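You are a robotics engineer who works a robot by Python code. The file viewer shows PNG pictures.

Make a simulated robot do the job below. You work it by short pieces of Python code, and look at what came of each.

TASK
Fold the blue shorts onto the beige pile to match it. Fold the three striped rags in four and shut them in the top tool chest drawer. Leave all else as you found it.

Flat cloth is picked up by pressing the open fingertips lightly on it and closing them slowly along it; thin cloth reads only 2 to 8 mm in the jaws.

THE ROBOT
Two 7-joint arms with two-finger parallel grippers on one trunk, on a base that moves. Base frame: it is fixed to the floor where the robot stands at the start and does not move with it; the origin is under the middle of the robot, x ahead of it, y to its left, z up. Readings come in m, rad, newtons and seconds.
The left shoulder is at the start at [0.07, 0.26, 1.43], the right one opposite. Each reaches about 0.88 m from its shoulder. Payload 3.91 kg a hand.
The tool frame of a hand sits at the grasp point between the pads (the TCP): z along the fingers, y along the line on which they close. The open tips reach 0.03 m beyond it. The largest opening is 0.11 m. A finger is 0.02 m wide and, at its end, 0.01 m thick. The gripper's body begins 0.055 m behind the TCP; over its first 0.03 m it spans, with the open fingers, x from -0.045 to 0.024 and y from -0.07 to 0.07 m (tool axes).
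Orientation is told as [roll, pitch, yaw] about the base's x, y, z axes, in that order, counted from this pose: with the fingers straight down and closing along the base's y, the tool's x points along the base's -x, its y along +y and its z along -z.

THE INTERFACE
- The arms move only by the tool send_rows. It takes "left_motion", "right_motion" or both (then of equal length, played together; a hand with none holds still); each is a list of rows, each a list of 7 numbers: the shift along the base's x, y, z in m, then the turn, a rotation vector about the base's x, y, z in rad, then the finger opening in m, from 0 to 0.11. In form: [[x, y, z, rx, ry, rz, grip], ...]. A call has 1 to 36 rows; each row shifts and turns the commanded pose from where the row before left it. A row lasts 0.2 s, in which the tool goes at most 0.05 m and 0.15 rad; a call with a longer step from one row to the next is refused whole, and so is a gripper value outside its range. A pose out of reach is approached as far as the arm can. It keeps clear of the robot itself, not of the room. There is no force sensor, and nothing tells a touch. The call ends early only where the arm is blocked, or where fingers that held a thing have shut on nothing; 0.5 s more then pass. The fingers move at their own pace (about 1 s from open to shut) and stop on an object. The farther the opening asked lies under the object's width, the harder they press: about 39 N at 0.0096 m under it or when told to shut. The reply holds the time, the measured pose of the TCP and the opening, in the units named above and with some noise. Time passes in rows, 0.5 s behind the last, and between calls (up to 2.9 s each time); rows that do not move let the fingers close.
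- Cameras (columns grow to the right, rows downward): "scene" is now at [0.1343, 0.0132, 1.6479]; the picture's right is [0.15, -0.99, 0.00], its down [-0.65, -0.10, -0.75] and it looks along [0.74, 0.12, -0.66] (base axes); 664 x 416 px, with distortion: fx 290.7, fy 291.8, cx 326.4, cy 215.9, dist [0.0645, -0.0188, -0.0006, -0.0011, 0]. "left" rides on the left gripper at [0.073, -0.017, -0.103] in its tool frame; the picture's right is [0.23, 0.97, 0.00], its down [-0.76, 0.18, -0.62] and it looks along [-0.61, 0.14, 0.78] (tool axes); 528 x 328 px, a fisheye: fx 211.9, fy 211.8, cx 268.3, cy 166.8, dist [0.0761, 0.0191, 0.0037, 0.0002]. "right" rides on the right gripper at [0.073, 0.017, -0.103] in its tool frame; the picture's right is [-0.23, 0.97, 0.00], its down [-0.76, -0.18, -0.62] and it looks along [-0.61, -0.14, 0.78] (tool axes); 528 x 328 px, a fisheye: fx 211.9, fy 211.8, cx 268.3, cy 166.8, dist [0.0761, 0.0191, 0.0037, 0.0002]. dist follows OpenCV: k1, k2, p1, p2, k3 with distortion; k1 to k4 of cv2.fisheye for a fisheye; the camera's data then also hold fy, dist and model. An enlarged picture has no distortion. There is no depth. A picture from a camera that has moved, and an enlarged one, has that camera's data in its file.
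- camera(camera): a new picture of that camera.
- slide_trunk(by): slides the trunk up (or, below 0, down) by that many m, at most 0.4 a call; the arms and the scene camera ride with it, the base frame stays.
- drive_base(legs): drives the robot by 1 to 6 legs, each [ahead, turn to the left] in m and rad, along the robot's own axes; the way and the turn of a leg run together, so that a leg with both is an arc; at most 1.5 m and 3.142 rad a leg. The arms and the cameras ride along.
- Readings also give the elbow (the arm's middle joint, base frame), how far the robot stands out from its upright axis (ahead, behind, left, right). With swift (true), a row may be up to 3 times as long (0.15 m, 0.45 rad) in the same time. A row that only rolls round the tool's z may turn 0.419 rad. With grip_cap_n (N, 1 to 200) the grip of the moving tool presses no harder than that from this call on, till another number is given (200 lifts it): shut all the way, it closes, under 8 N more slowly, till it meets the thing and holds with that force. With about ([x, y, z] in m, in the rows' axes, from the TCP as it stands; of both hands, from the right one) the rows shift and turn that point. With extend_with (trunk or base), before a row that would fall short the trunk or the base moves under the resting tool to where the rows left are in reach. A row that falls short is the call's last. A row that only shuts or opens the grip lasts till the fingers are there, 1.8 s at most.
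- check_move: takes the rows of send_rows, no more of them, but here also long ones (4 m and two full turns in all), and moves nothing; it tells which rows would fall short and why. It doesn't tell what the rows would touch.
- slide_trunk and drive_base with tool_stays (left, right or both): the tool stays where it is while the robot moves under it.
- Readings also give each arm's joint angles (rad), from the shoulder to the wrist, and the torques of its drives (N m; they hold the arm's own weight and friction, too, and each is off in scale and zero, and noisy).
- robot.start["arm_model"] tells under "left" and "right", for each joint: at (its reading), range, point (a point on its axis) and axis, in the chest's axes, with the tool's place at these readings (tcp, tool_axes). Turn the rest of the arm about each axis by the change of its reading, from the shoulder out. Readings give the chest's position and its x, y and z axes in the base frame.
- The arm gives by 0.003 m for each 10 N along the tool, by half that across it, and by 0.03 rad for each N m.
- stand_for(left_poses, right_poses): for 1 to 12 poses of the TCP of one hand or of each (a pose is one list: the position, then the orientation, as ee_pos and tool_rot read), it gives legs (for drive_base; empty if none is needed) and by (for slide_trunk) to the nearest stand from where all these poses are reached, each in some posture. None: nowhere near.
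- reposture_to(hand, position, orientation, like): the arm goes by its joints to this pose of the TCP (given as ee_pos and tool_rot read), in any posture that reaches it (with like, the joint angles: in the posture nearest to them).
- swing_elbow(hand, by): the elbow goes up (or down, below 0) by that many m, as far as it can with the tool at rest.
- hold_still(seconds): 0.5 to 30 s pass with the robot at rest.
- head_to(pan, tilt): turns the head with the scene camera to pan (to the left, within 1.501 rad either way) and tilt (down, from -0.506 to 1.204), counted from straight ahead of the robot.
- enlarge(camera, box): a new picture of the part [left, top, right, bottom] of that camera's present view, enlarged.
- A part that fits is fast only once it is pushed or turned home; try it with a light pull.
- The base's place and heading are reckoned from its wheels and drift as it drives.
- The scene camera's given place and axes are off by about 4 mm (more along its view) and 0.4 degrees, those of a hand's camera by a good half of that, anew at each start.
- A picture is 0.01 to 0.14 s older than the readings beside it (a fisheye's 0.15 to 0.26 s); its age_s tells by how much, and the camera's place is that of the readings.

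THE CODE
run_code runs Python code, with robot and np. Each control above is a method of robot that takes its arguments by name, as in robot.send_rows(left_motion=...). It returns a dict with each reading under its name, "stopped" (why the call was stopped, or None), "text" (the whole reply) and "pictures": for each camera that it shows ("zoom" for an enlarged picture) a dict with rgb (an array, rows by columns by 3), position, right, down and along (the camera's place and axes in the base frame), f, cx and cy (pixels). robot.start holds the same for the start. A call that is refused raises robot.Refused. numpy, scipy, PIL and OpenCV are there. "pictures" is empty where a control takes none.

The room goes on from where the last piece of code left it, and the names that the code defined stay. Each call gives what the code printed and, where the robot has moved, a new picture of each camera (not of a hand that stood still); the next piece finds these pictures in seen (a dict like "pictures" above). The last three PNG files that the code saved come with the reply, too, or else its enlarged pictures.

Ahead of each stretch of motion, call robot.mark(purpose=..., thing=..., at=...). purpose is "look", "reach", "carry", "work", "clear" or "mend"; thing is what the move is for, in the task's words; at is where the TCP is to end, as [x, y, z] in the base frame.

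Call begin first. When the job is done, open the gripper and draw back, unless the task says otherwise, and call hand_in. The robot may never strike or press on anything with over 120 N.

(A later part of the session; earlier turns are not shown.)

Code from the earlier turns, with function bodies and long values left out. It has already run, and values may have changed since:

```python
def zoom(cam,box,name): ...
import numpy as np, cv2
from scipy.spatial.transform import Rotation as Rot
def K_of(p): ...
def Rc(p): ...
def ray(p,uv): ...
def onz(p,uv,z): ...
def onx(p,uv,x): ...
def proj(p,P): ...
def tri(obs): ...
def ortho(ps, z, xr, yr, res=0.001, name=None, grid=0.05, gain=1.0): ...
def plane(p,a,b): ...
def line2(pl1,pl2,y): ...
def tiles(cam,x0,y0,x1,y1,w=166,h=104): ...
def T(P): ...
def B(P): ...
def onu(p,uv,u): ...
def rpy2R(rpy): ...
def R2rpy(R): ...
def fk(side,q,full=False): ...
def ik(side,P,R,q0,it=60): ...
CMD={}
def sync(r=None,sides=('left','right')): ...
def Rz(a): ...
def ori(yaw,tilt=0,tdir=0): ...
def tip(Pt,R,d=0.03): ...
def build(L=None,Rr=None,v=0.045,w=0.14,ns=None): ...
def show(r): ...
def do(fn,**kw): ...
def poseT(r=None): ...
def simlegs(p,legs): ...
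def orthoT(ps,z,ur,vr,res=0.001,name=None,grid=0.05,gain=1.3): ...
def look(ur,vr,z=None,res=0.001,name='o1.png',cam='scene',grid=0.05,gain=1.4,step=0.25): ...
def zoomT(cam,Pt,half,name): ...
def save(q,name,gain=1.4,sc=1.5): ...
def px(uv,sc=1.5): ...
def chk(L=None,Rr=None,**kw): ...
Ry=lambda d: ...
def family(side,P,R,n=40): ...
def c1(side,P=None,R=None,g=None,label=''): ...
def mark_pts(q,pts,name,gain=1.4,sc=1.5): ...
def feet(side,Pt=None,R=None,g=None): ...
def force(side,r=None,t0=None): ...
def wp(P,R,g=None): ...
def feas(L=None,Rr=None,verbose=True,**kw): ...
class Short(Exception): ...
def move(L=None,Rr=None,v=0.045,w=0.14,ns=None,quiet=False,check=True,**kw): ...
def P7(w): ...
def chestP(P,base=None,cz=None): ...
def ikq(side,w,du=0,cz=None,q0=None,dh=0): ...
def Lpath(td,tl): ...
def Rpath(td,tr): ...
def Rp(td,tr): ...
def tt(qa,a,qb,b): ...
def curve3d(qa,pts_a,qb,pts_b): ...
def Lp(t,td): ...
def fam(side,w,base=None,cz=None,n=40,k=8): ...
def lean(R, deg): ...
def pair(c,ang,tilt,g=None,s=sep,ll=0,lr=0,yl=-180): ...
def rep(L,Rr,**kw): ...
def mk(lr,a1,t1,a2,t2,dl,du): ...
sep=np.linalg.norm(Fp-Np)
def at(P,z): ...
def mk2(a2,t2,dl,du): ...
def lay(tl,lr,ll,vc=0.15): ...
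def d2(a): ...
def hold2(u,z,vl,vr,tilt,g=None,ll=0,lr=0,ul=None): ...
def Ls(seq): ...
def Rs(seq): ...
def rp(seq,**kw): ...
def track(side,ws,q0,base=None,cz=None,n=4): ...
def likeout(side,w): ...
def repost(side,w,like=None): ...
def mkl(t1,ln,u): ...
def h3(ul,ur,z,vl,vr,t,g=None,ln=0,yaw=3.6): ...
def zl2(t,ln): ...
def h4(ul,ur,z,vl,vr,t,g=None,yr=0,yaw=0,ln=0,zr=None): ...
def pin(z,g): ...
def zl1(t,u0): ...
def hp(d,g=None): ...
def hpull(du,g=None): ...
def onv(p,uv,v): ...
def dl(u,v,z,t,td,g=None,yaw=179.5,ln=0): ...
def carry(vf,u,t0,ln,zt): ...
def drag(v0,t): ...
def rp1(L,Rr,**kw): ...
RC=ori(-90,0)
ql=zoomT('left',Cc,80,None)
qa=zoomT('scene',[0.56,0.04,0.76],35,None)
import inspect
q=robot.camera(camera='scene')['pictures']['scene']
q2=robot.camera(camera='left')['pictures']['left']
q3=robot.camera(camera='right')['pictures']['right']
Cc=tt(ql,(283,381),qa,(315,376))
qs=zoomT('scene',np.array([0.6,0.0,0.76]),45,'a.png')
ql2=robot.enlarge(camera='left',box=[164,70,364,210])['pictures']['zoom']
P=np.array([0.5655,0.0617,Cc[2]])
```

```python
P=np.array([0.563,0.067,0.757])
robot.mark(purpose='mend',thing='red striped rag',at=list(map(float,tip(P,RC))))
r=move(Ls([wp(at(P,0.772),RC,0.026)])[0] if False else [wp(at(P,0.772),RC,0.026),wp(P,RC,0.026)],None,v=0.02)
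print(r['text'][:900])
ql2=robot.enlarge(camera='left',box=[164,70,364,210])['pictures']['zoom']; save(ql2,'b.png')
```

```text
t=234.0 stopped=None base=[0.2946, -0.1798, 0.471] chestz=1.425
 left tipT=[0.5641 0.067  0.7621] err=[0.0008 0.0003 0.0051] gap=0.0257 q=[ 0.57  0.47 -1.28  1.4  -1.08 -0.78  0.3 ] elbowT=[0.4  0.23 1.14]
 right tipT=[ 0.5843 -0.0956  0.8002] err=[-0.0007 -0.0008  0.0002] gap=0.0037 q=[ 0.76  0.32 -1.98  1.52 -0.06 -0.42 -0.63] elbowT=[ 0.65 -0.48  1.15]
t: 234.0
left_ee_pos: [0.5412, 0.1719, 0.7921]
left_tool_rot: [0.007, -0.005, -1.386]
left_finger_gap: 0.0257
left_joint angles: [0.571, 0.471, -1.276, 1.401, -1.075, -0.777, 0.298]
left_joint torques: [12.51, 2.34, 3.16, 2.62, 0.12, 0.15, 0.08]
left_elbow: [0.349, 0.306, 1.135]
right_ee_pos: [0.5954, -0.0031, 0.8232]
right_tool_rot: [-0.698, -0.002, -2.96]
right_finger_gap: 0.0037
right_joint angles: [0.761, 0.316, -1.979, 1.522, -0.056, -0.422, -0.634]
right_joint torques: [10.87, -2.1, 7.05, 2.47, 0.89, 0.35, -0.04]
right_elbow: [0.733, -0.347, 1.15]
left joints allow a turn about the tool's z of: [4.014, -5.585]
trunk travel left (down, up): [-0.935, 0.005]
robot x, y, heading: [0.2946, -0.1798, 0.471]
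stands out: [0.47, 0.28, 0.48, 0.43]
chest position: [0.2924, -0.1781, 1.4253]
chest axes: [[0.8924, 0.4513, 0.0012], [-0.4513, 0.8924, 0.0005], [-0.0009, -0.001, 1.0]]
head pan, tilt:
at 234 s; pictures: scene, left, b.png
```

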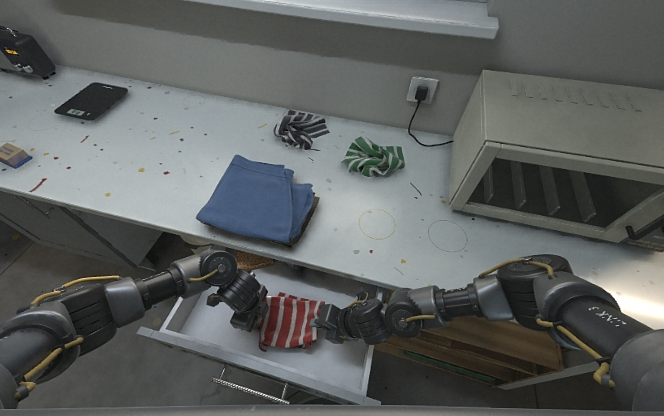

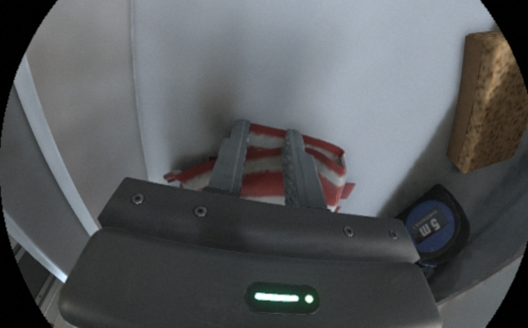

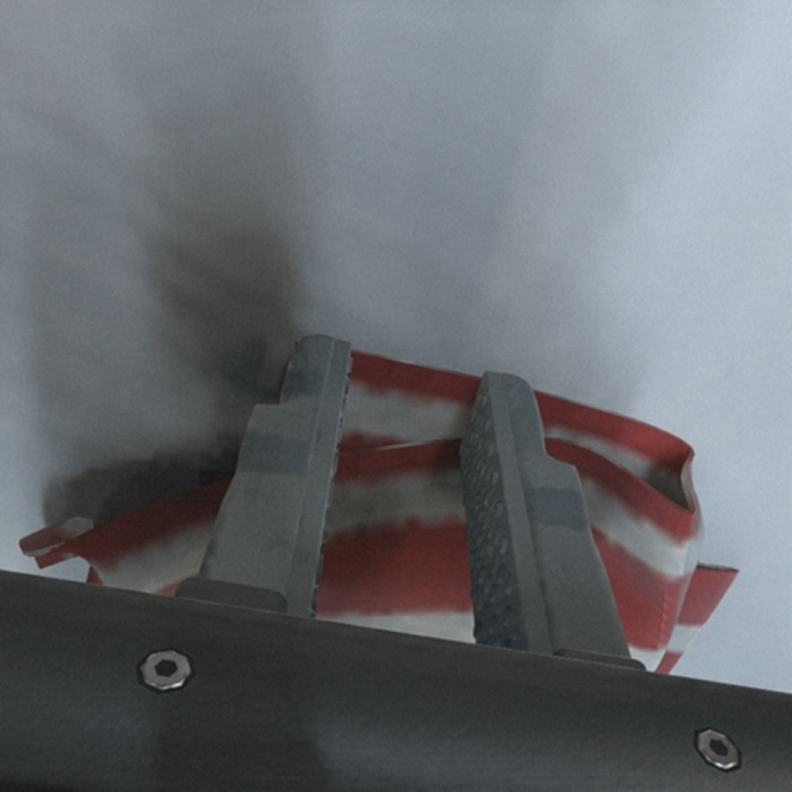

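```python
r=move([wp(P,RC,0.013),wp(P+np.array([0,0,0.001]),RC,0.0)],None,quiet=True)
show(r)
r=move([wp(P+np.array([0,0.006,0.045]),RC,0.0)],None,v=0.025)
ql2=robot.enlarge(camera='left',box=[164,70,364,210])['pictures']['zoom']; save(ql2,'b.png')
qs=zoomT('scene',np.array([0.6,0.0,0.76]),55,'a.png')
```

```text
t=235.2 stopped=None base=[0.2946, -0.1798, 0.471] chestz=1.425
 left tipT=[0.5655 0.0659 0.7622] err=[ 0.0024 -0.0005  0.0042] gap=0.0019 q=[ 0.57  0.47 -1.27  1.4  -1.08 -0.78  0.3 ] elbowT=[0.4  0.23 1.14]
 right tipT=[ 0.585  -0.0952  0.7999] err=[-0.0001 -0.0003 -0.0001] gap=0.0037 q=[ 0.76  0.32 -1.98  1.52 -0.06 -0.42 -0.63] elbowT=[ 0.65 -0.48  1.15]
STOPPED t: 236.2
left_ee_pos: [0.5393, 0.1777, 0.8325]
left_tool_rot: [0.002, 0.002, -1.382]
left_finger_gap: 0.0003
left_joint angles: [0.604, 0.506, -1.229, 1.541, -1.269, -0.799, 0.476]
left_joint torques: [18.62, 2.22, 5.74, 3.57, -0.06, 0.09, 0.05]
left_elbow: [0.35, 0.32, 1.147]
right_ee_pos: [0.5959, -0.0024, 0.8232]
right_tool_rot: [-0.698, -0.003, -2.96]
right_finger_gap: 0.0037
right_joint angle
t=236.2 stopped=stopped in row 2 (left hand): the held thing left the tool; the commanded pose is now the measured one base=[0.2946, -0.1798, 0.471] chestz=1.425
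 left tipT=[0.5631 0.0733 0.8025] err=[0. 0. 0.] gap=0.0003 q=[ 0.6   0.51 -1.23  1.54 -1.27 -0.8   0.48] elbowT=[0.4  0.25 1.15]
 right tipT=[ 0.5849 -0.095   0.8002] err=[-0.0002 -0.0001  0.0002] gap=0.0037 q=[ 0.76  0.32 -1.98  1.52 -0.06 -0.42 -0.63] elbowT=[ 0.65 -0.48  1.15]
Traceback (most recent call last):
  File "code110", line 4, in <module>
    r=move([wp(P+np.array([0,0.006,0.045]),RC,0.0)],None,v=0.025)
  File "code23", line 20, in move
    show(r); raise Short()
             ^^^^^^^^^^^^^
Short
at 236 s; pictures: scene, left
```

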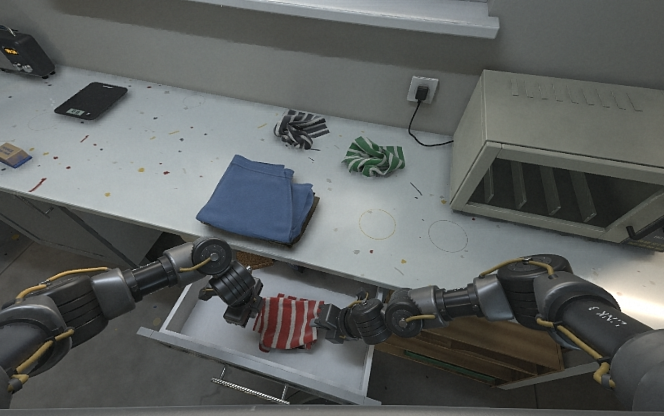

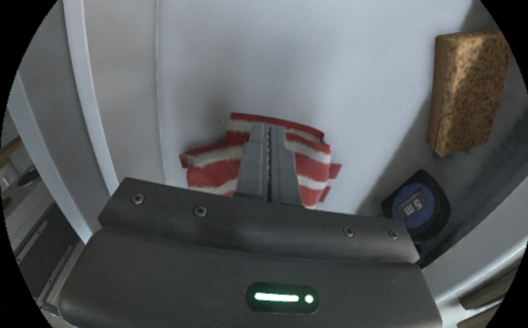

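```python
ql2=robot.enlarge(camera='left',box=[164,70,364,210])['pictures']['zoom']; save(ql2,'b.png')
qs=zoomT('scene',np.array([0.58,0.0,0.76]),55,'a.png')
qr=robot.enlarge(camera='right',box=[150,20,330,200])['pictures']['zoom']; save(qr,'c.png')
```

```text
at 236 s; pictures: b.png, a.png, c.png
```

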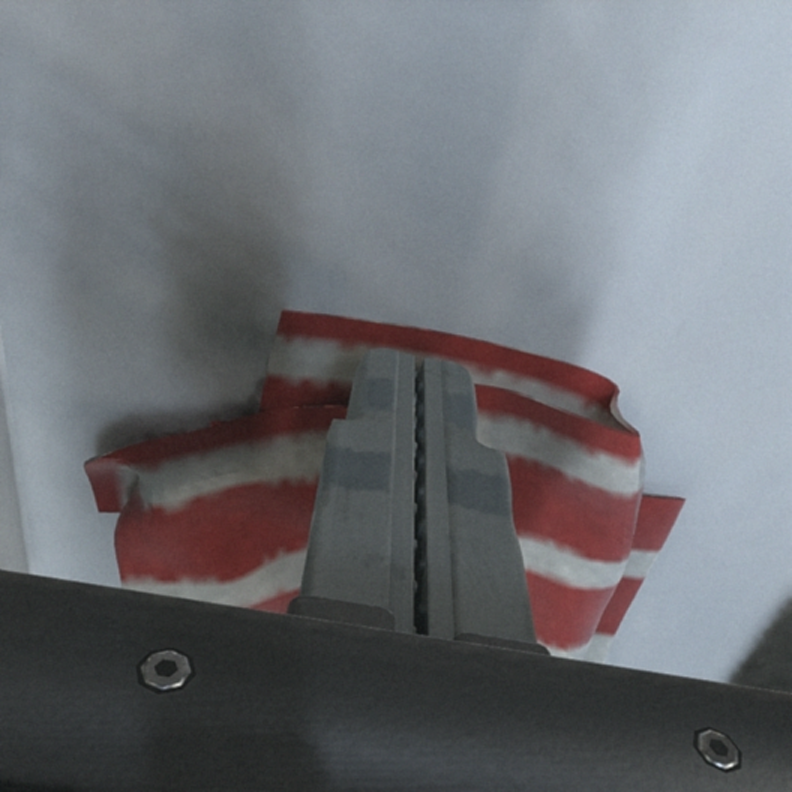

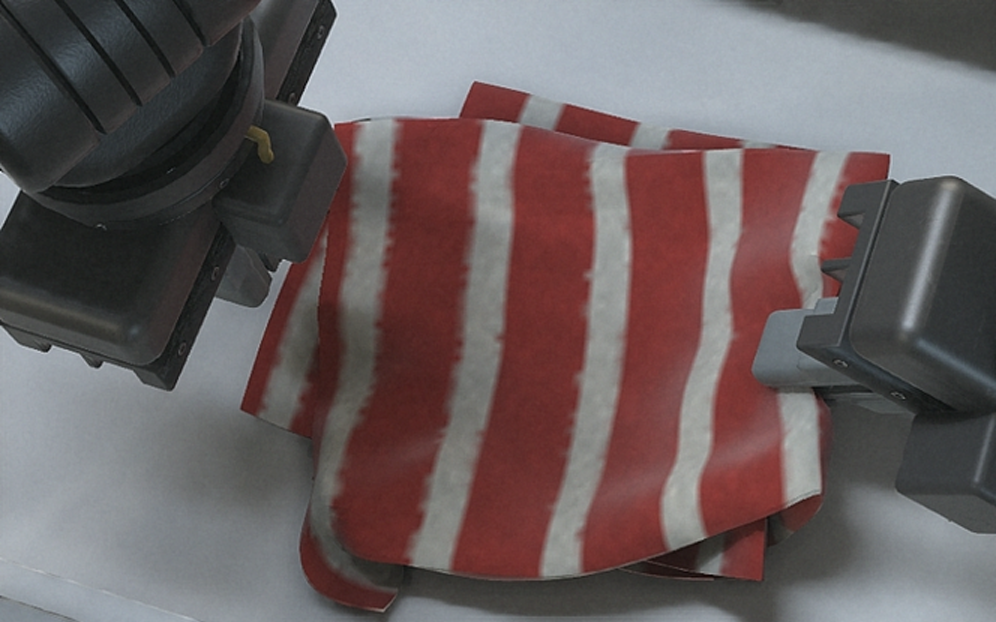

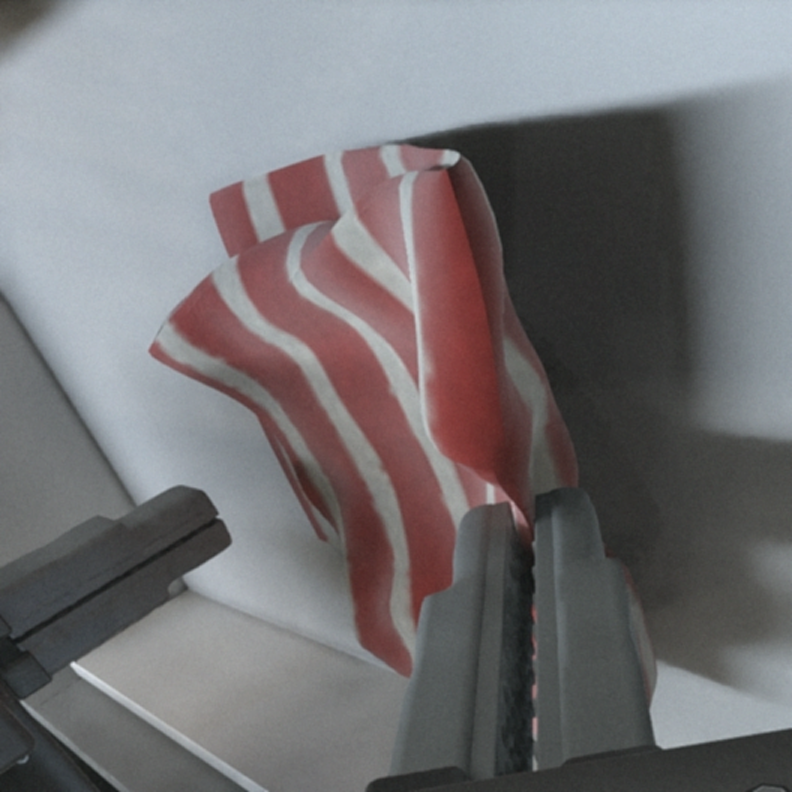

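```python
tt(ql2,(85,463),qs,(398,596))
tt(ql2,(100,511),qs,(385,610))
tt(ql2,(282,310),qs,(240,408))
look((0.44,0.72),(-0.16,0.14),z=0.765,res=0.0004,name='o1.png')
ql3=robot.enlarge(camera='left',box=[160,120,250,210])['pictures']['zoom']; save(ql3,'b.png')
qs3=zoomT('scene',np.array([0.51,0.02,0.765]),22,'a.png')
```

```text
[0.489  0.0032 0.7605] miss 0.0136
[ 0.4897 -0.0004  0.7717] miss 0.0016
[0.5319 0.0673 0.7652] miss 0.0009
at 236 s; pictures: o1.png, b.png, a.png
```

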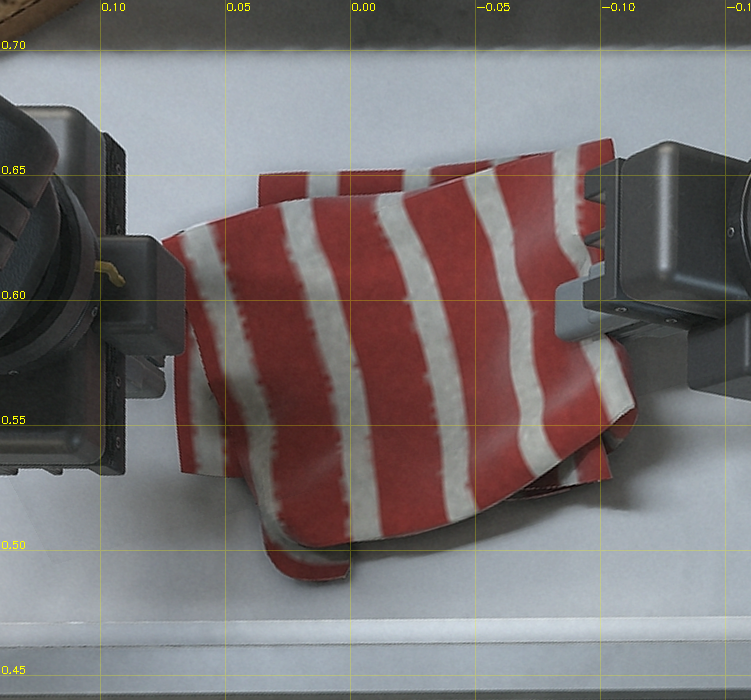

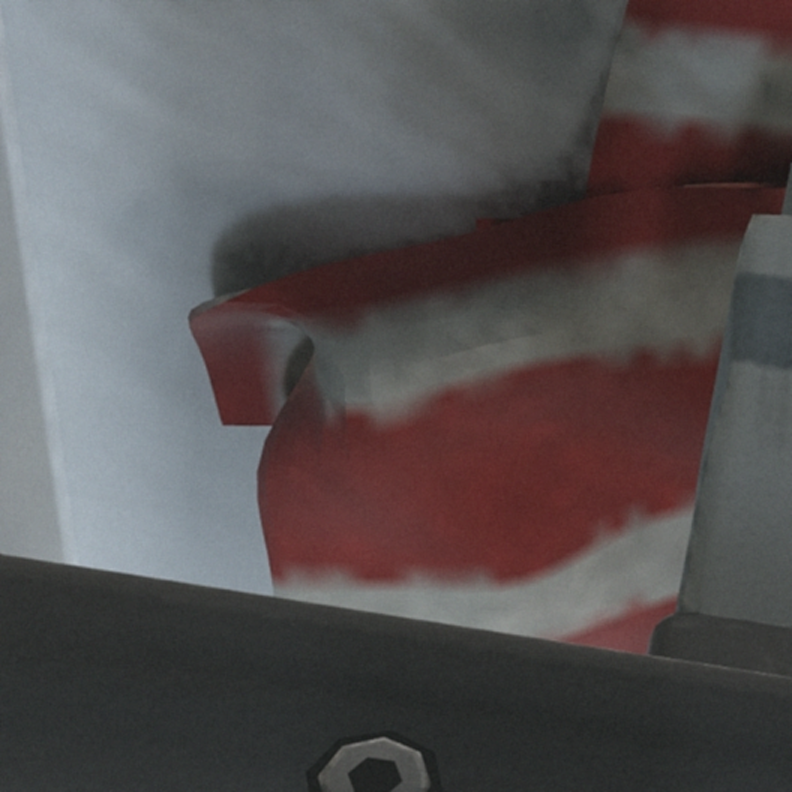

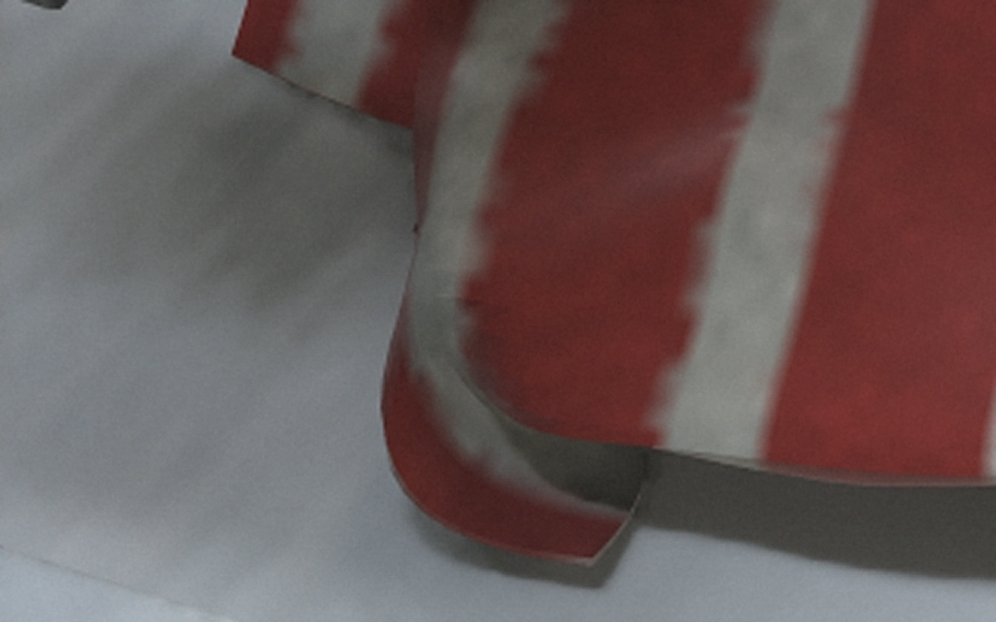

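```python
print(CMD['left'][2],CMD['right'][2])
L1=[wp(np.array([0.56,0.10,0.88]),RC,0.02),wp(np.array([0.57,0.14,1.02]),ori(-90,20,-70),0.04)]
R1=[dl(0.59,-0.08,0.90,25,90,0.0),wp(np.array([0.60,-0.09,1.12]),ori(165,15,30),0.0)]
print(feas(L1,R1))
for t in (40,50,60):
  for z in (1.22,1.26):
    R2=R1+[wp(np.array([0.80,-0.09,z]),ori(106,t,16),0.0)]
    L2=L1+[wp(np.array([0.70,0.12,1.08]),ori(-74,70,-74),0.04)]
    print(t,z,feas(L2,R2))
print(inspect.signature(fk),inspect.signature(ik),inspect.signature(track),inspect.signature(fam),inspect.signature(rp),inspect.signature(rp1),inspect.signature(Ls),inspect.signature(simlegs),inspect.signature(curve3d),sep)
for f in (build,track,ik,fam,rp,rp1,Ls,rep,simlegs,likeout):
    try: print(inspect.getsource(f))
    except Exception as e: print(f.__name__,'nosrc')
```

```text
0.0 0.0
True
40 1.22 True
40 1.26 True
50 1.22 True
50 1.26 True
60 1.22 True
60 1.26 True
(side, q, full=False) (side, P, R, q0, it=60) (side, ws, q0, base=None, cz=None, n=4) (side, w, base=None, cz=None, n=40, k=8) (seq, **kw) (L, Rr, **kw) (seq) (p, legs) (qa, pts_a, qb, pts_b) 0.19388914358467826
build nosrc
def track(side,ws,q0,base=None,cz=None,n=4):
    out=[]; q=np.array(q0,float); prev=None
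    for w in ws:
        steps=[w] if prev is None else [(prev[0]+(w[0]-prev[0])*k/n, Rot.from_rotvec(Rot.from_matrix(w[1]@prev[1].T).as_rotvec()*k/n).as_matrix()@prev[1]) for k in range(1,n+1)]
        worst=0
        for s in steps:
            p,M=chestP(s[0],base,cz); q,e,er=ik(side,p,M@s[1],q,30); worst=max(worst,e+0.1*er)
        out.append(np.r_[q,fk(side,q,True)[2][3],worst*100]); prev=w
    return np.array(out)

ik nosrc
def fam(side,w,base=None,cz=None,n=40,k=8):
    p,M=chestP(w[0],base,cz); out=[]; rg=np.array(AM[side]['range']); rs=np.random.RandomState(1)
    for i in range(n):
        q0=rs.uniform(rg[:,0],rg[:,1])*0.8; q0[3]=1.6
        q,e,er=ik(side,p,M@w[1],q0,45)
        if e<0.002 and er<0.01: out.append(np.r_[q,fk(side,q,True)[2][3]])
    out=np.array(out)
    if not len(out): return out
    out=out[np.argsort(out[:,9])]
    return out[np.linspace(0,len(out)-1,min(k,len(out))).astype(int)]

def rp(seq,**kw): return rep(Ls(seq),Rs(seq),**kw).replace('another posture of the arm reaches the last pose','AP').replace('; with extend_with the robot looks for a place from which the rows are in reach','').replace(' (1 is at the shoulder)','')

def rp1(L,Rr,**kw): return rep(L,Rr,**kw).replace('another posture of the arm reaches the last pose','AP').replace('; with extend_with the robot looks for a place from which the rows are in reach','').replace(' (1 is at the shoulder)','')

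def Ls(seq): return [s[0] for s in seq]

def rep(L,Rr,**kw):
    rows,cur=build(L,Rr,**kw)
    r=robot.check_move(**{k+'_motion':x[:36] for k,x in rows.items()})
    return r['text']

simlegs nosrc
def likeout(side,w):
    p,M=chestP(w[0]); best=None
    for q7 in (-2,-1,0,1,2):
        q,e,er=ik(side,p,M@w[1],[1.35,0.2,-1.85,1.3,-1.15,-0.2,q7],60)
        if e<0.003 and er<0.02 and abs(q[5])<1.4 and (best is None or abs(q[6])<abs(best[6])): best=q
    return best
at 236 s; pictures: scene
```

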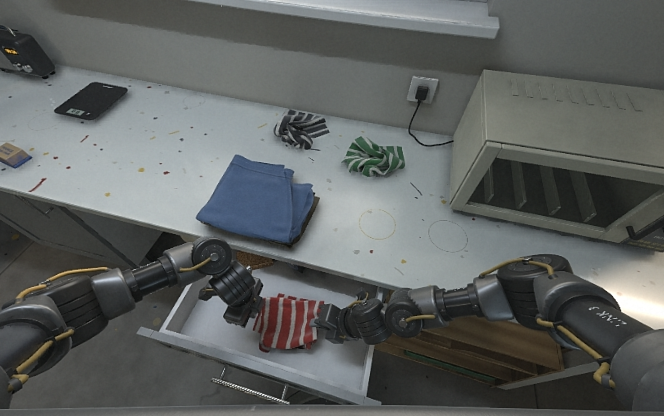

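```python
R2=R1+[wp(np.array([0.80,-0.09,1.26]),ori(106,45,16),0.0)]
L2=L1+[wp(np.array([0.71,0.12,1.09]),ori(-74,70,-74),0.04)]
robot.mark(purpose='mend',thing='red striped rag',at=list(map(float,R2[-1][0])))
r=move(L2,R2)
r=do('drive_base',legs=[[0,-0.282]])
print(poseT())
qs=zoomT('scene',np.array([0.82,-0.24,1.16]),75,'a.png')
```

```text
t=240.8 stopped=None base=[0.2946, -0.1798, 0.471] chestz=1.425
 left tipT=[0.7098 0.1209 1.0894] err=[-0.0003  0.0009 -0.0005] gap=0.0397 q=[ 0.95  0.87 -1.19  1.39 -0.84  0.76  0.54] elbowT=[0.39 0.36 1.28]
 right tipT=[ 0.7999 -0.0898  1.2601] err=[-0.0001  0.0003  0.0001] gap=0.0034 q=[ 2.16 -0.11 -2.05  2.   -1.23 -0.37  2.09] elbowT=[ 0.68 -0.31  1.62]
t=242.8 stopped=None base=[0.2966, -0.1762, 0.186] chestz=1.425
 left tipT=[ 0.7895 -0.0202  1.0899] err=[0. 0. 0.] gap=0.0397 q=[ 0.95  0.88 -1.19  1.4  -0.84  0.76  0.54] elbowT=[0.55 0.3  1.28]
 right tipT=[ 0.8181 -0.2481  1.2602] err=[0. 0. 0.] gap=0.0034 q=[ 2.15 -0.11 -2.05  2.   -1.23 -0.37  2.08] elbowT=[ 0.64 -0.42  1.62]
[ 0.2582 -0.2288 -0.003 ]
at 244 s; pictures: scene, right, left, a.png
```

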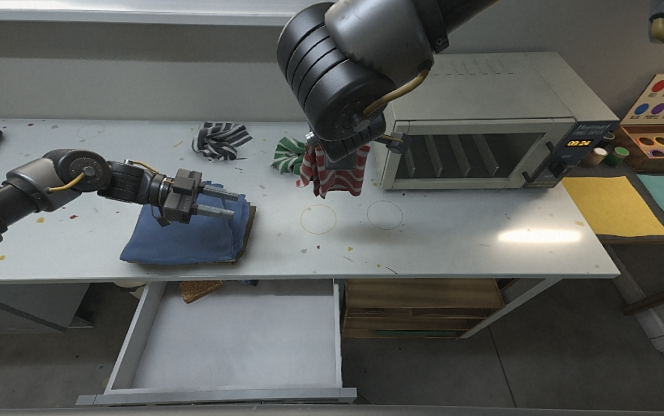

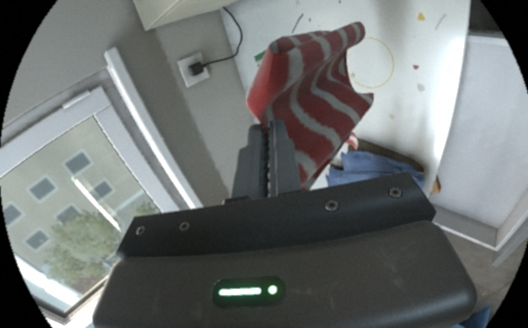

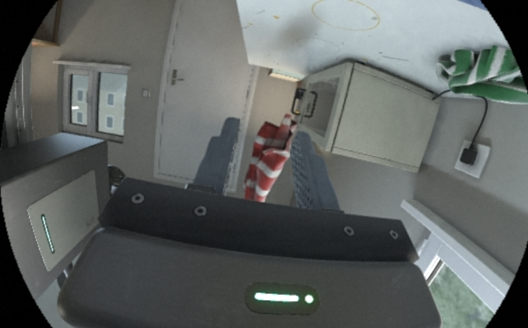

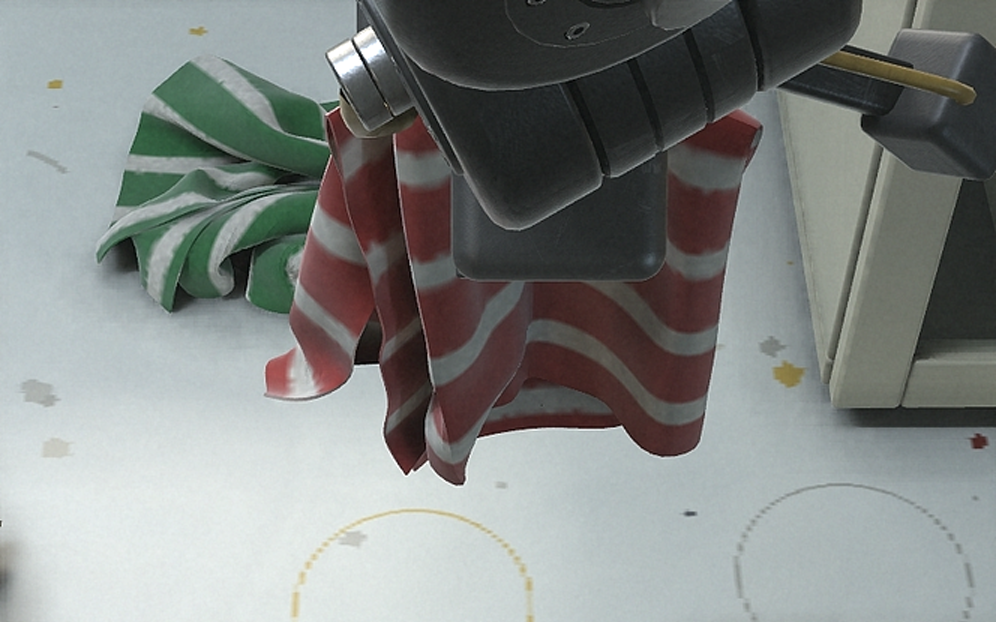

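```python
ql=robot.enlarge(camera='left',box=[225,105,325,205])['pictures']['zoom']; save(ql,'b.png',gain=1.8)
qs=zoomT('scene',np.array([0.83,-0.19,1.12]),32,'a.png')
```

```text
at 245 s; pictures: b.png, a.png
```

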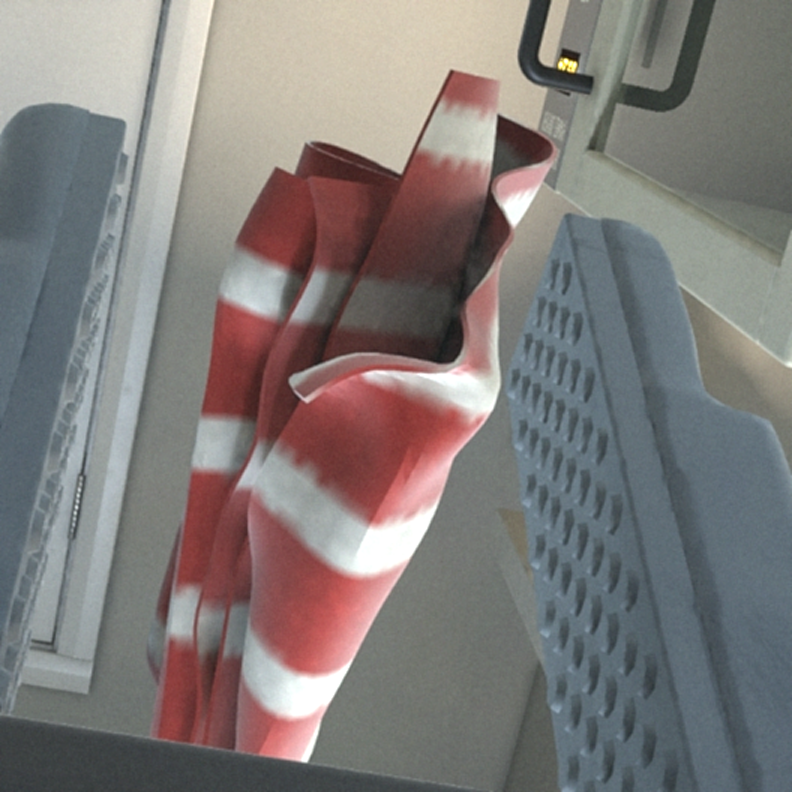

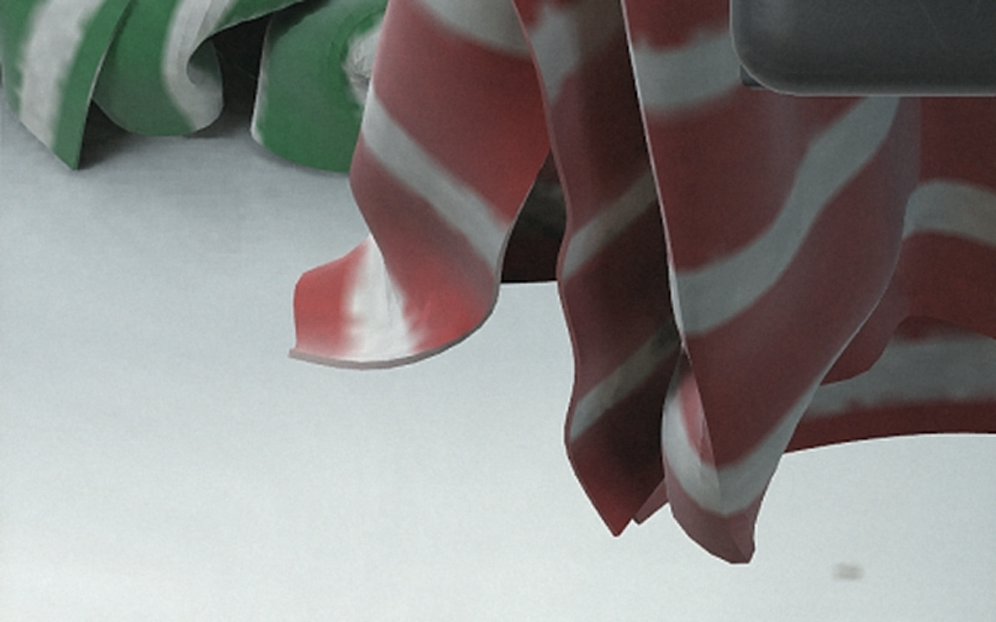

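```python
c0=tt(ql,(290,380),qs,(290,355))
c1=tt(ql,(463,358),qs,(298,276))
c2=tt(ql,(305,402),qs,(385,368))
print('others')
tt(ql,(450,70),qs,(635,522))
tt(ql,(310,178),qs,(617,535))
tt(ql,(277,168),qs,(742,562))
print('edge')
cv=curve3d(qs,[(290,355),(340,365),(400,366),(460,345),(492,300),(510,230),(548,160)],ql,[(290,380),(305,402),(280,435),(255,475),(250,520),(245,600),(240,700)])
print(cv)
```

```text
[ 0.8032 -0.1629  1.141 ] miss 0.0035
[ 0.8323 -0.1607  1.1285] miss 0.0007
[ 0.8044 -0.1752  1.1442] miss 0.0066
others
[ 0.8251 -0.2094  1.0802] miss 0.0009
[ 0.801  -0.2077  1.1072] miss 0.0015
[ 0.7949 -0.2261  1.1087] miss 0.0018
edge
(290, 355) [ 0.8044 -0.1625  1.1422] 0.0
(340, 365) [ 0.8029 -0.1696  1.1417] 0.0
(400, 366) [ 0.8028 -0.1779  1.1429] 0.0008
(460, 345) [ 0.8039 -0.1866  1.1453] 0.0004
(492, 300) [ 0.8078 -0.1913  1.1499] 0.0
(510, 230) [ 0.802  -0.1949  1.1703] 0.0
(548, 160) [ 0.8035 -0.2005  1.1824] 0.0
None
at 245 s; pictures: none, as the robot has not moved
```

```python
def Rax(z,x):
    z=B(np.array(z,float)); z/=np.linalg.norm(z); x=B(np.array(x,float)); x-=z*(x@z); x/=np.linalg.norm(x)
    return np.c_[x,np.cross(z,x),z]
def hd(h,el=0): return np.array([np.cos(np.radians(h))*np.cos(np.radians(el)),np.sin(np.radians(h))*np.cos(np.radians(el)),np.sin(np.radians(el))])
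zf=hd(-75,-6); RG=Rax(zf,[-0.9,-0.25,0.28])
G=np.array([0.817,-0.187,1.137])
L=[wp(G-0.06*zf,RG,0.03)]
print(rp1(L+[wp(G,RG,0.03)],None))
robot.mark(purpose='mend',thing='red striped rag',at=list(map(float,tip(G,RG))))
r=move(L,None,w=0.15)
ql=robot.enlarge(camera='left',box=[205,85,345,225])['pictures']['zoom']; mark_pts(ql,feet('left',G),'b.png',gain=1.6)
qs=zoomT('scene',np.array([0.82,-0.17,1.13]),32,'a.png'); mark_pts(qs,feet('left',G),'a.png')
```

```text
every row is in reach
t=247.7 stopped=None base=[0.2966, -0.1762, 0.186] chestz=1.425
 left tipT=[ 0.8016 -0.1287  1.1425] err=[-0.0001  0.0007 -0.0008] gap=0.0307 q=[ 0.49  0.62 -0.52  1.68 -0.82  0.33  2.55] elbowT=[0.5  0.24 1.16]
 right tipT=[ 0.8178 -0.2477  1.2604] err=[-0.0004  0.0003  0.0002] gap=0.0034 q=[ 2.16 -0.11 -2.05  2.   -1.23 -0.36  2.08] elbowT=[ 0.64 -0.42  1.62]
at 248 s; pictures: scene, left, b.png, a.png
```

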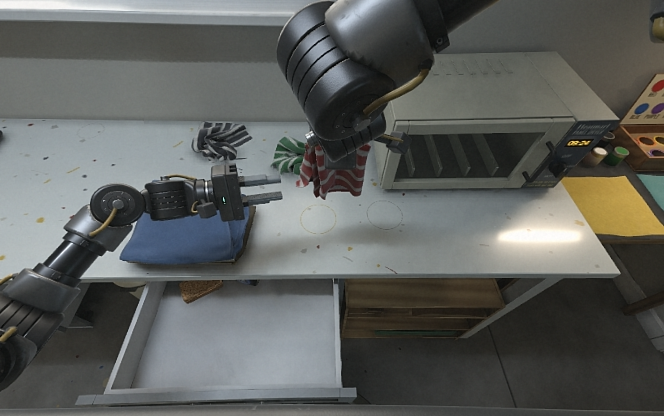

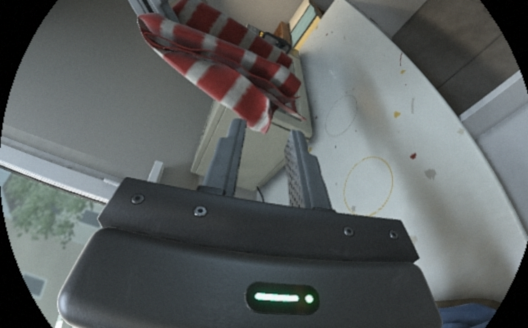

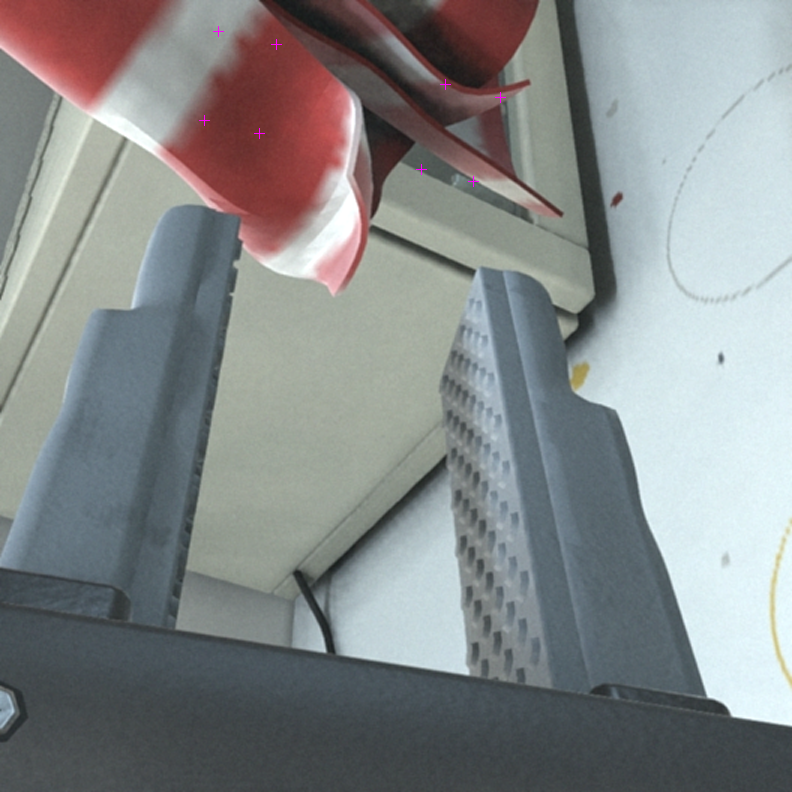

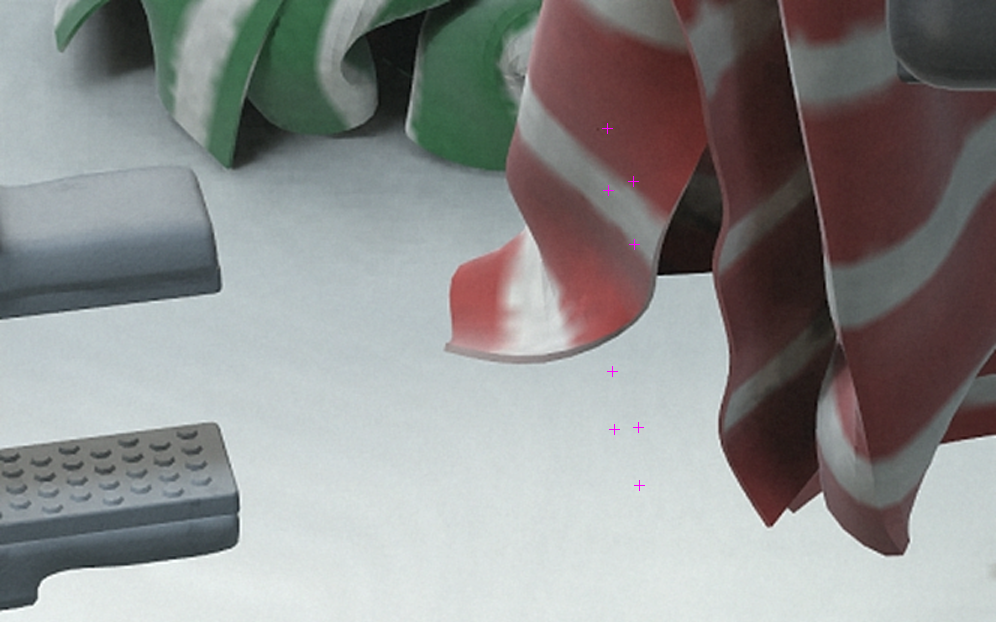

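```python
G=np.array([0.815,-0.186,1.1345])
r=move([wp(G-0.03*zf,RG,0.027),wp(G-0.003*zf,RG,0.024),wp(G,RG,0.0)],None,v=0.04)
ql=robot.enlarge(camera='left',box=[205,65,345,205])['pictures']['zoom']; save(ql,'b.png',gain=1.6)
qs=zoomT('scene',np.array([0.82,-0.17,1.13]),32,'a.png')
```

```text
t=248.8 stopped=None base=[0.2966, -0.1762, 0.186] chestz=1.425
 left tipT=[ 0.8153 -0.1844  1.1341] err=[ 0.0001  0.0016 -0.0003] gap=0.0019 q=[ 0.54  0.5  -0.58  1.63 -0.81  0.23  2.52] elbowT=[0.52 0.2  1.15]
 right tipT=[ 0.8176 -0.2464  1.2604] err=[-0.0008  0.0016  0.0002] gap=0.0034 q=[ 2.16 -0.11 -2.05  2.   -1.23 -0.36  2.08] elbowT=[ 0.64 -0.42  1.62]
at 250 s; pictures: scene, left, b.png, a.png
```

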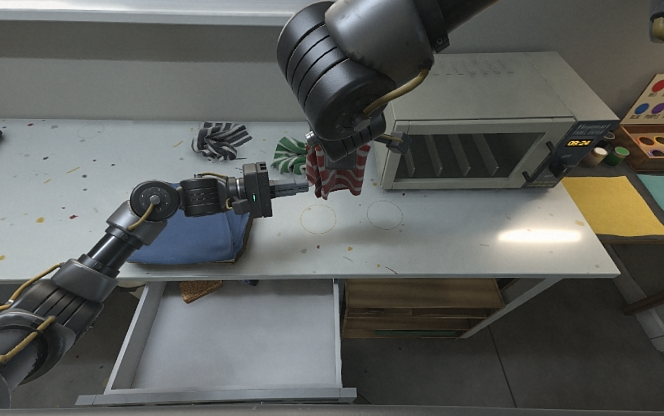

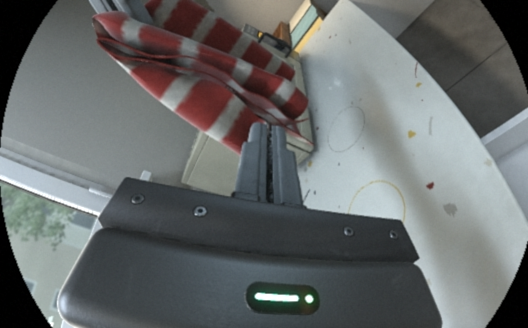

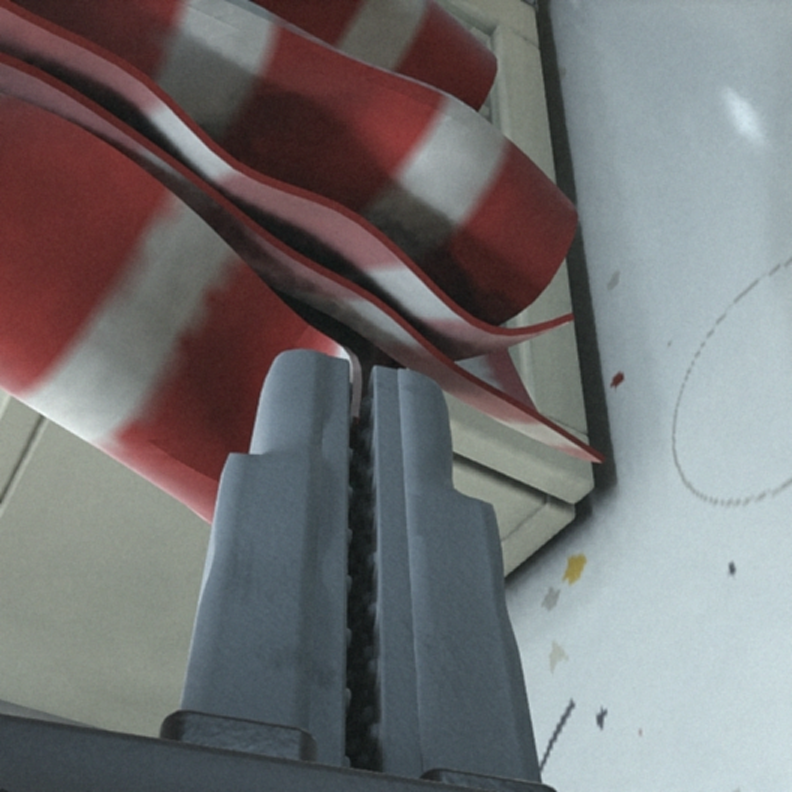

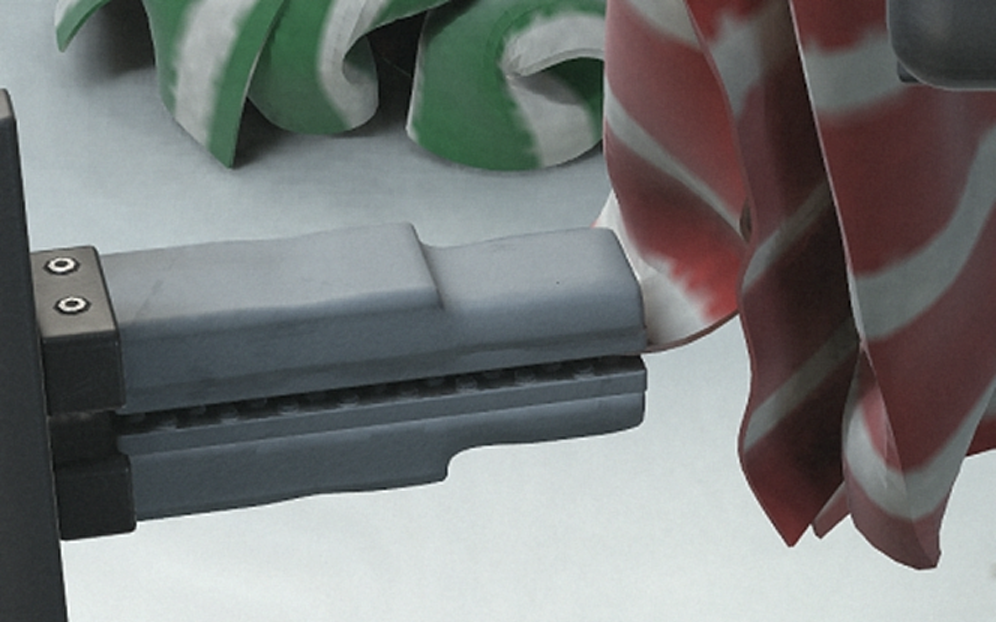

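```python
def slerp(Ra,Rb,k): return Rot.from_rotvec(Rot.from_matrix(Rb@Ra.T).as_rotvec()*k).as_matrix()@Ra
RHang=ori(-90,50,0)
La=[wp(np.array([0.82,-0.145,1.19]),slerp(RG,RHang,0.25),0.0)]
Lb=[wp(np.array([0.84,-0.13,1.26]),slerp(RG,RHang,0.6),0.0),wp(np.array([0.86,-0.13,1.32]),RHang,0.0)]
Rb=[wp(np.array([0.81,-0.30,1.25]),ori(90,50,25),0.035),wp(np.array([0.80,-0.33,1.10]),ori(80,72,80),0.035)]
print(rp1(La+Lb,[None]+Rb))
r=move(La,None,w=0.15)
qs=zoomT('scene',np.array([0.82,-0.17,1.17]),50,'a.png')
```

```text
every row is in reach
t=251.8 stopped=None base=[0.2966, -0.1762, 0.186] chestz=1.425
 left tipT=[ 0.8204 -0.1439  1.1891] err=[ 0.0002  0.0012 -0.001 ] gap=0.0019 q=[ 0.96  0.63 -0.76  1.7  -1.14  0.14  2.28] elbowT=[0.6  0.24 1.26]
 right tipT=[ 0.8182 -0.2477  1.26  ] err=[ 0.      0.0004 -0.0002] gap=0.0034 q=[ 2.16 -0.11 -2.05  2.   -1.23 -0.37  2.08] elbowT=[ 0.64 -0.42  1.62]
at 253 s; pictures: scene, left, a.png
```

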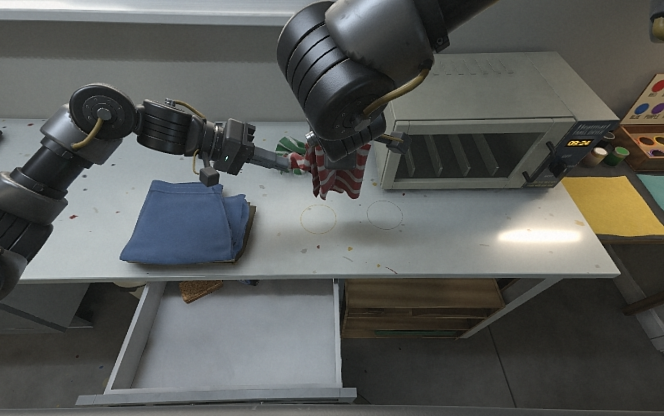

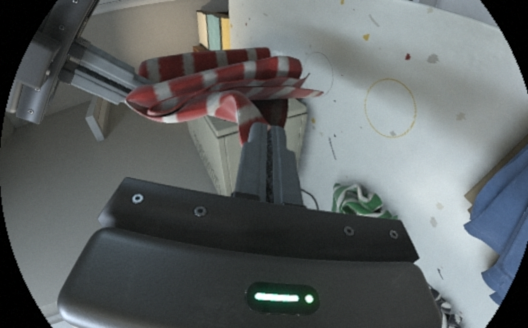

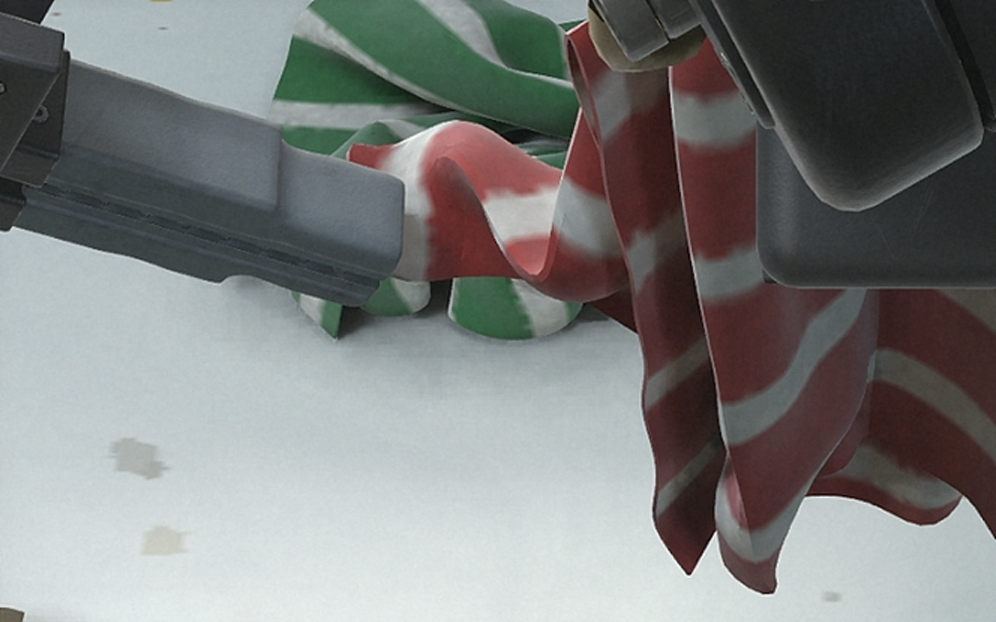

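```python
Lb=[wp(np.array([0.83,-0.145,1.23]),slerp(RG,RHang,0.45),0.0),wp(np.array([0.84,-0.135,1.28]),slerp(RG,RHang,0.7),0.0),wp(np.array([0.86,-0.13,1.33]),RHang,0.0)]
Rb=[wp(np.array([0.82,-0.255,1.225]),ori(90,45,8),0.02),wp(np.array([0.80,-0.31,1.22]),ori(90,50,35),0.035),wp(np.array([0.80,-0.33,1.11]),ori(80,72,80),0.035)]
robot.mark(purpose='work',thing='red striped rag',at=list(map(float,Lb[-1][0])))
r=move(Lb,Rb,w=0.15)
qs=zoomT('scene',np.array([0.86,-0.14,1.08]),80,'a.png')
qr=robot.enlarge(camera='right',box=[150,40,380,250])['pictures']['zoom']; save(qr,'b.png',gain=1.5)
```

```text
t=256.8 stopped=None base=[0.2966, -0.1762, 0.186] chestz=1.426
 left tipT=[ 0.8602 -0.1294  1.33  ] err=[0.0002 0.0006 0.0001] gap=0.0019 q=[ 2.24  0.17 -2.04  2.06 -1.21 -0.41  1.86] elbowT=[0.63 0.07 1.65]
 right tipT=[ 0.8002 -0.3289  1.1103] err=[0.     0.0012 0.0003] gap=0.0347 q=[ 1.29  0.8  -1.93  1.68  0.06  0.42  1.12] elbowT=[ 0.59 -0.74  1.34]
at 258 s; pictures: scene, right, left, a.png, b.png
```

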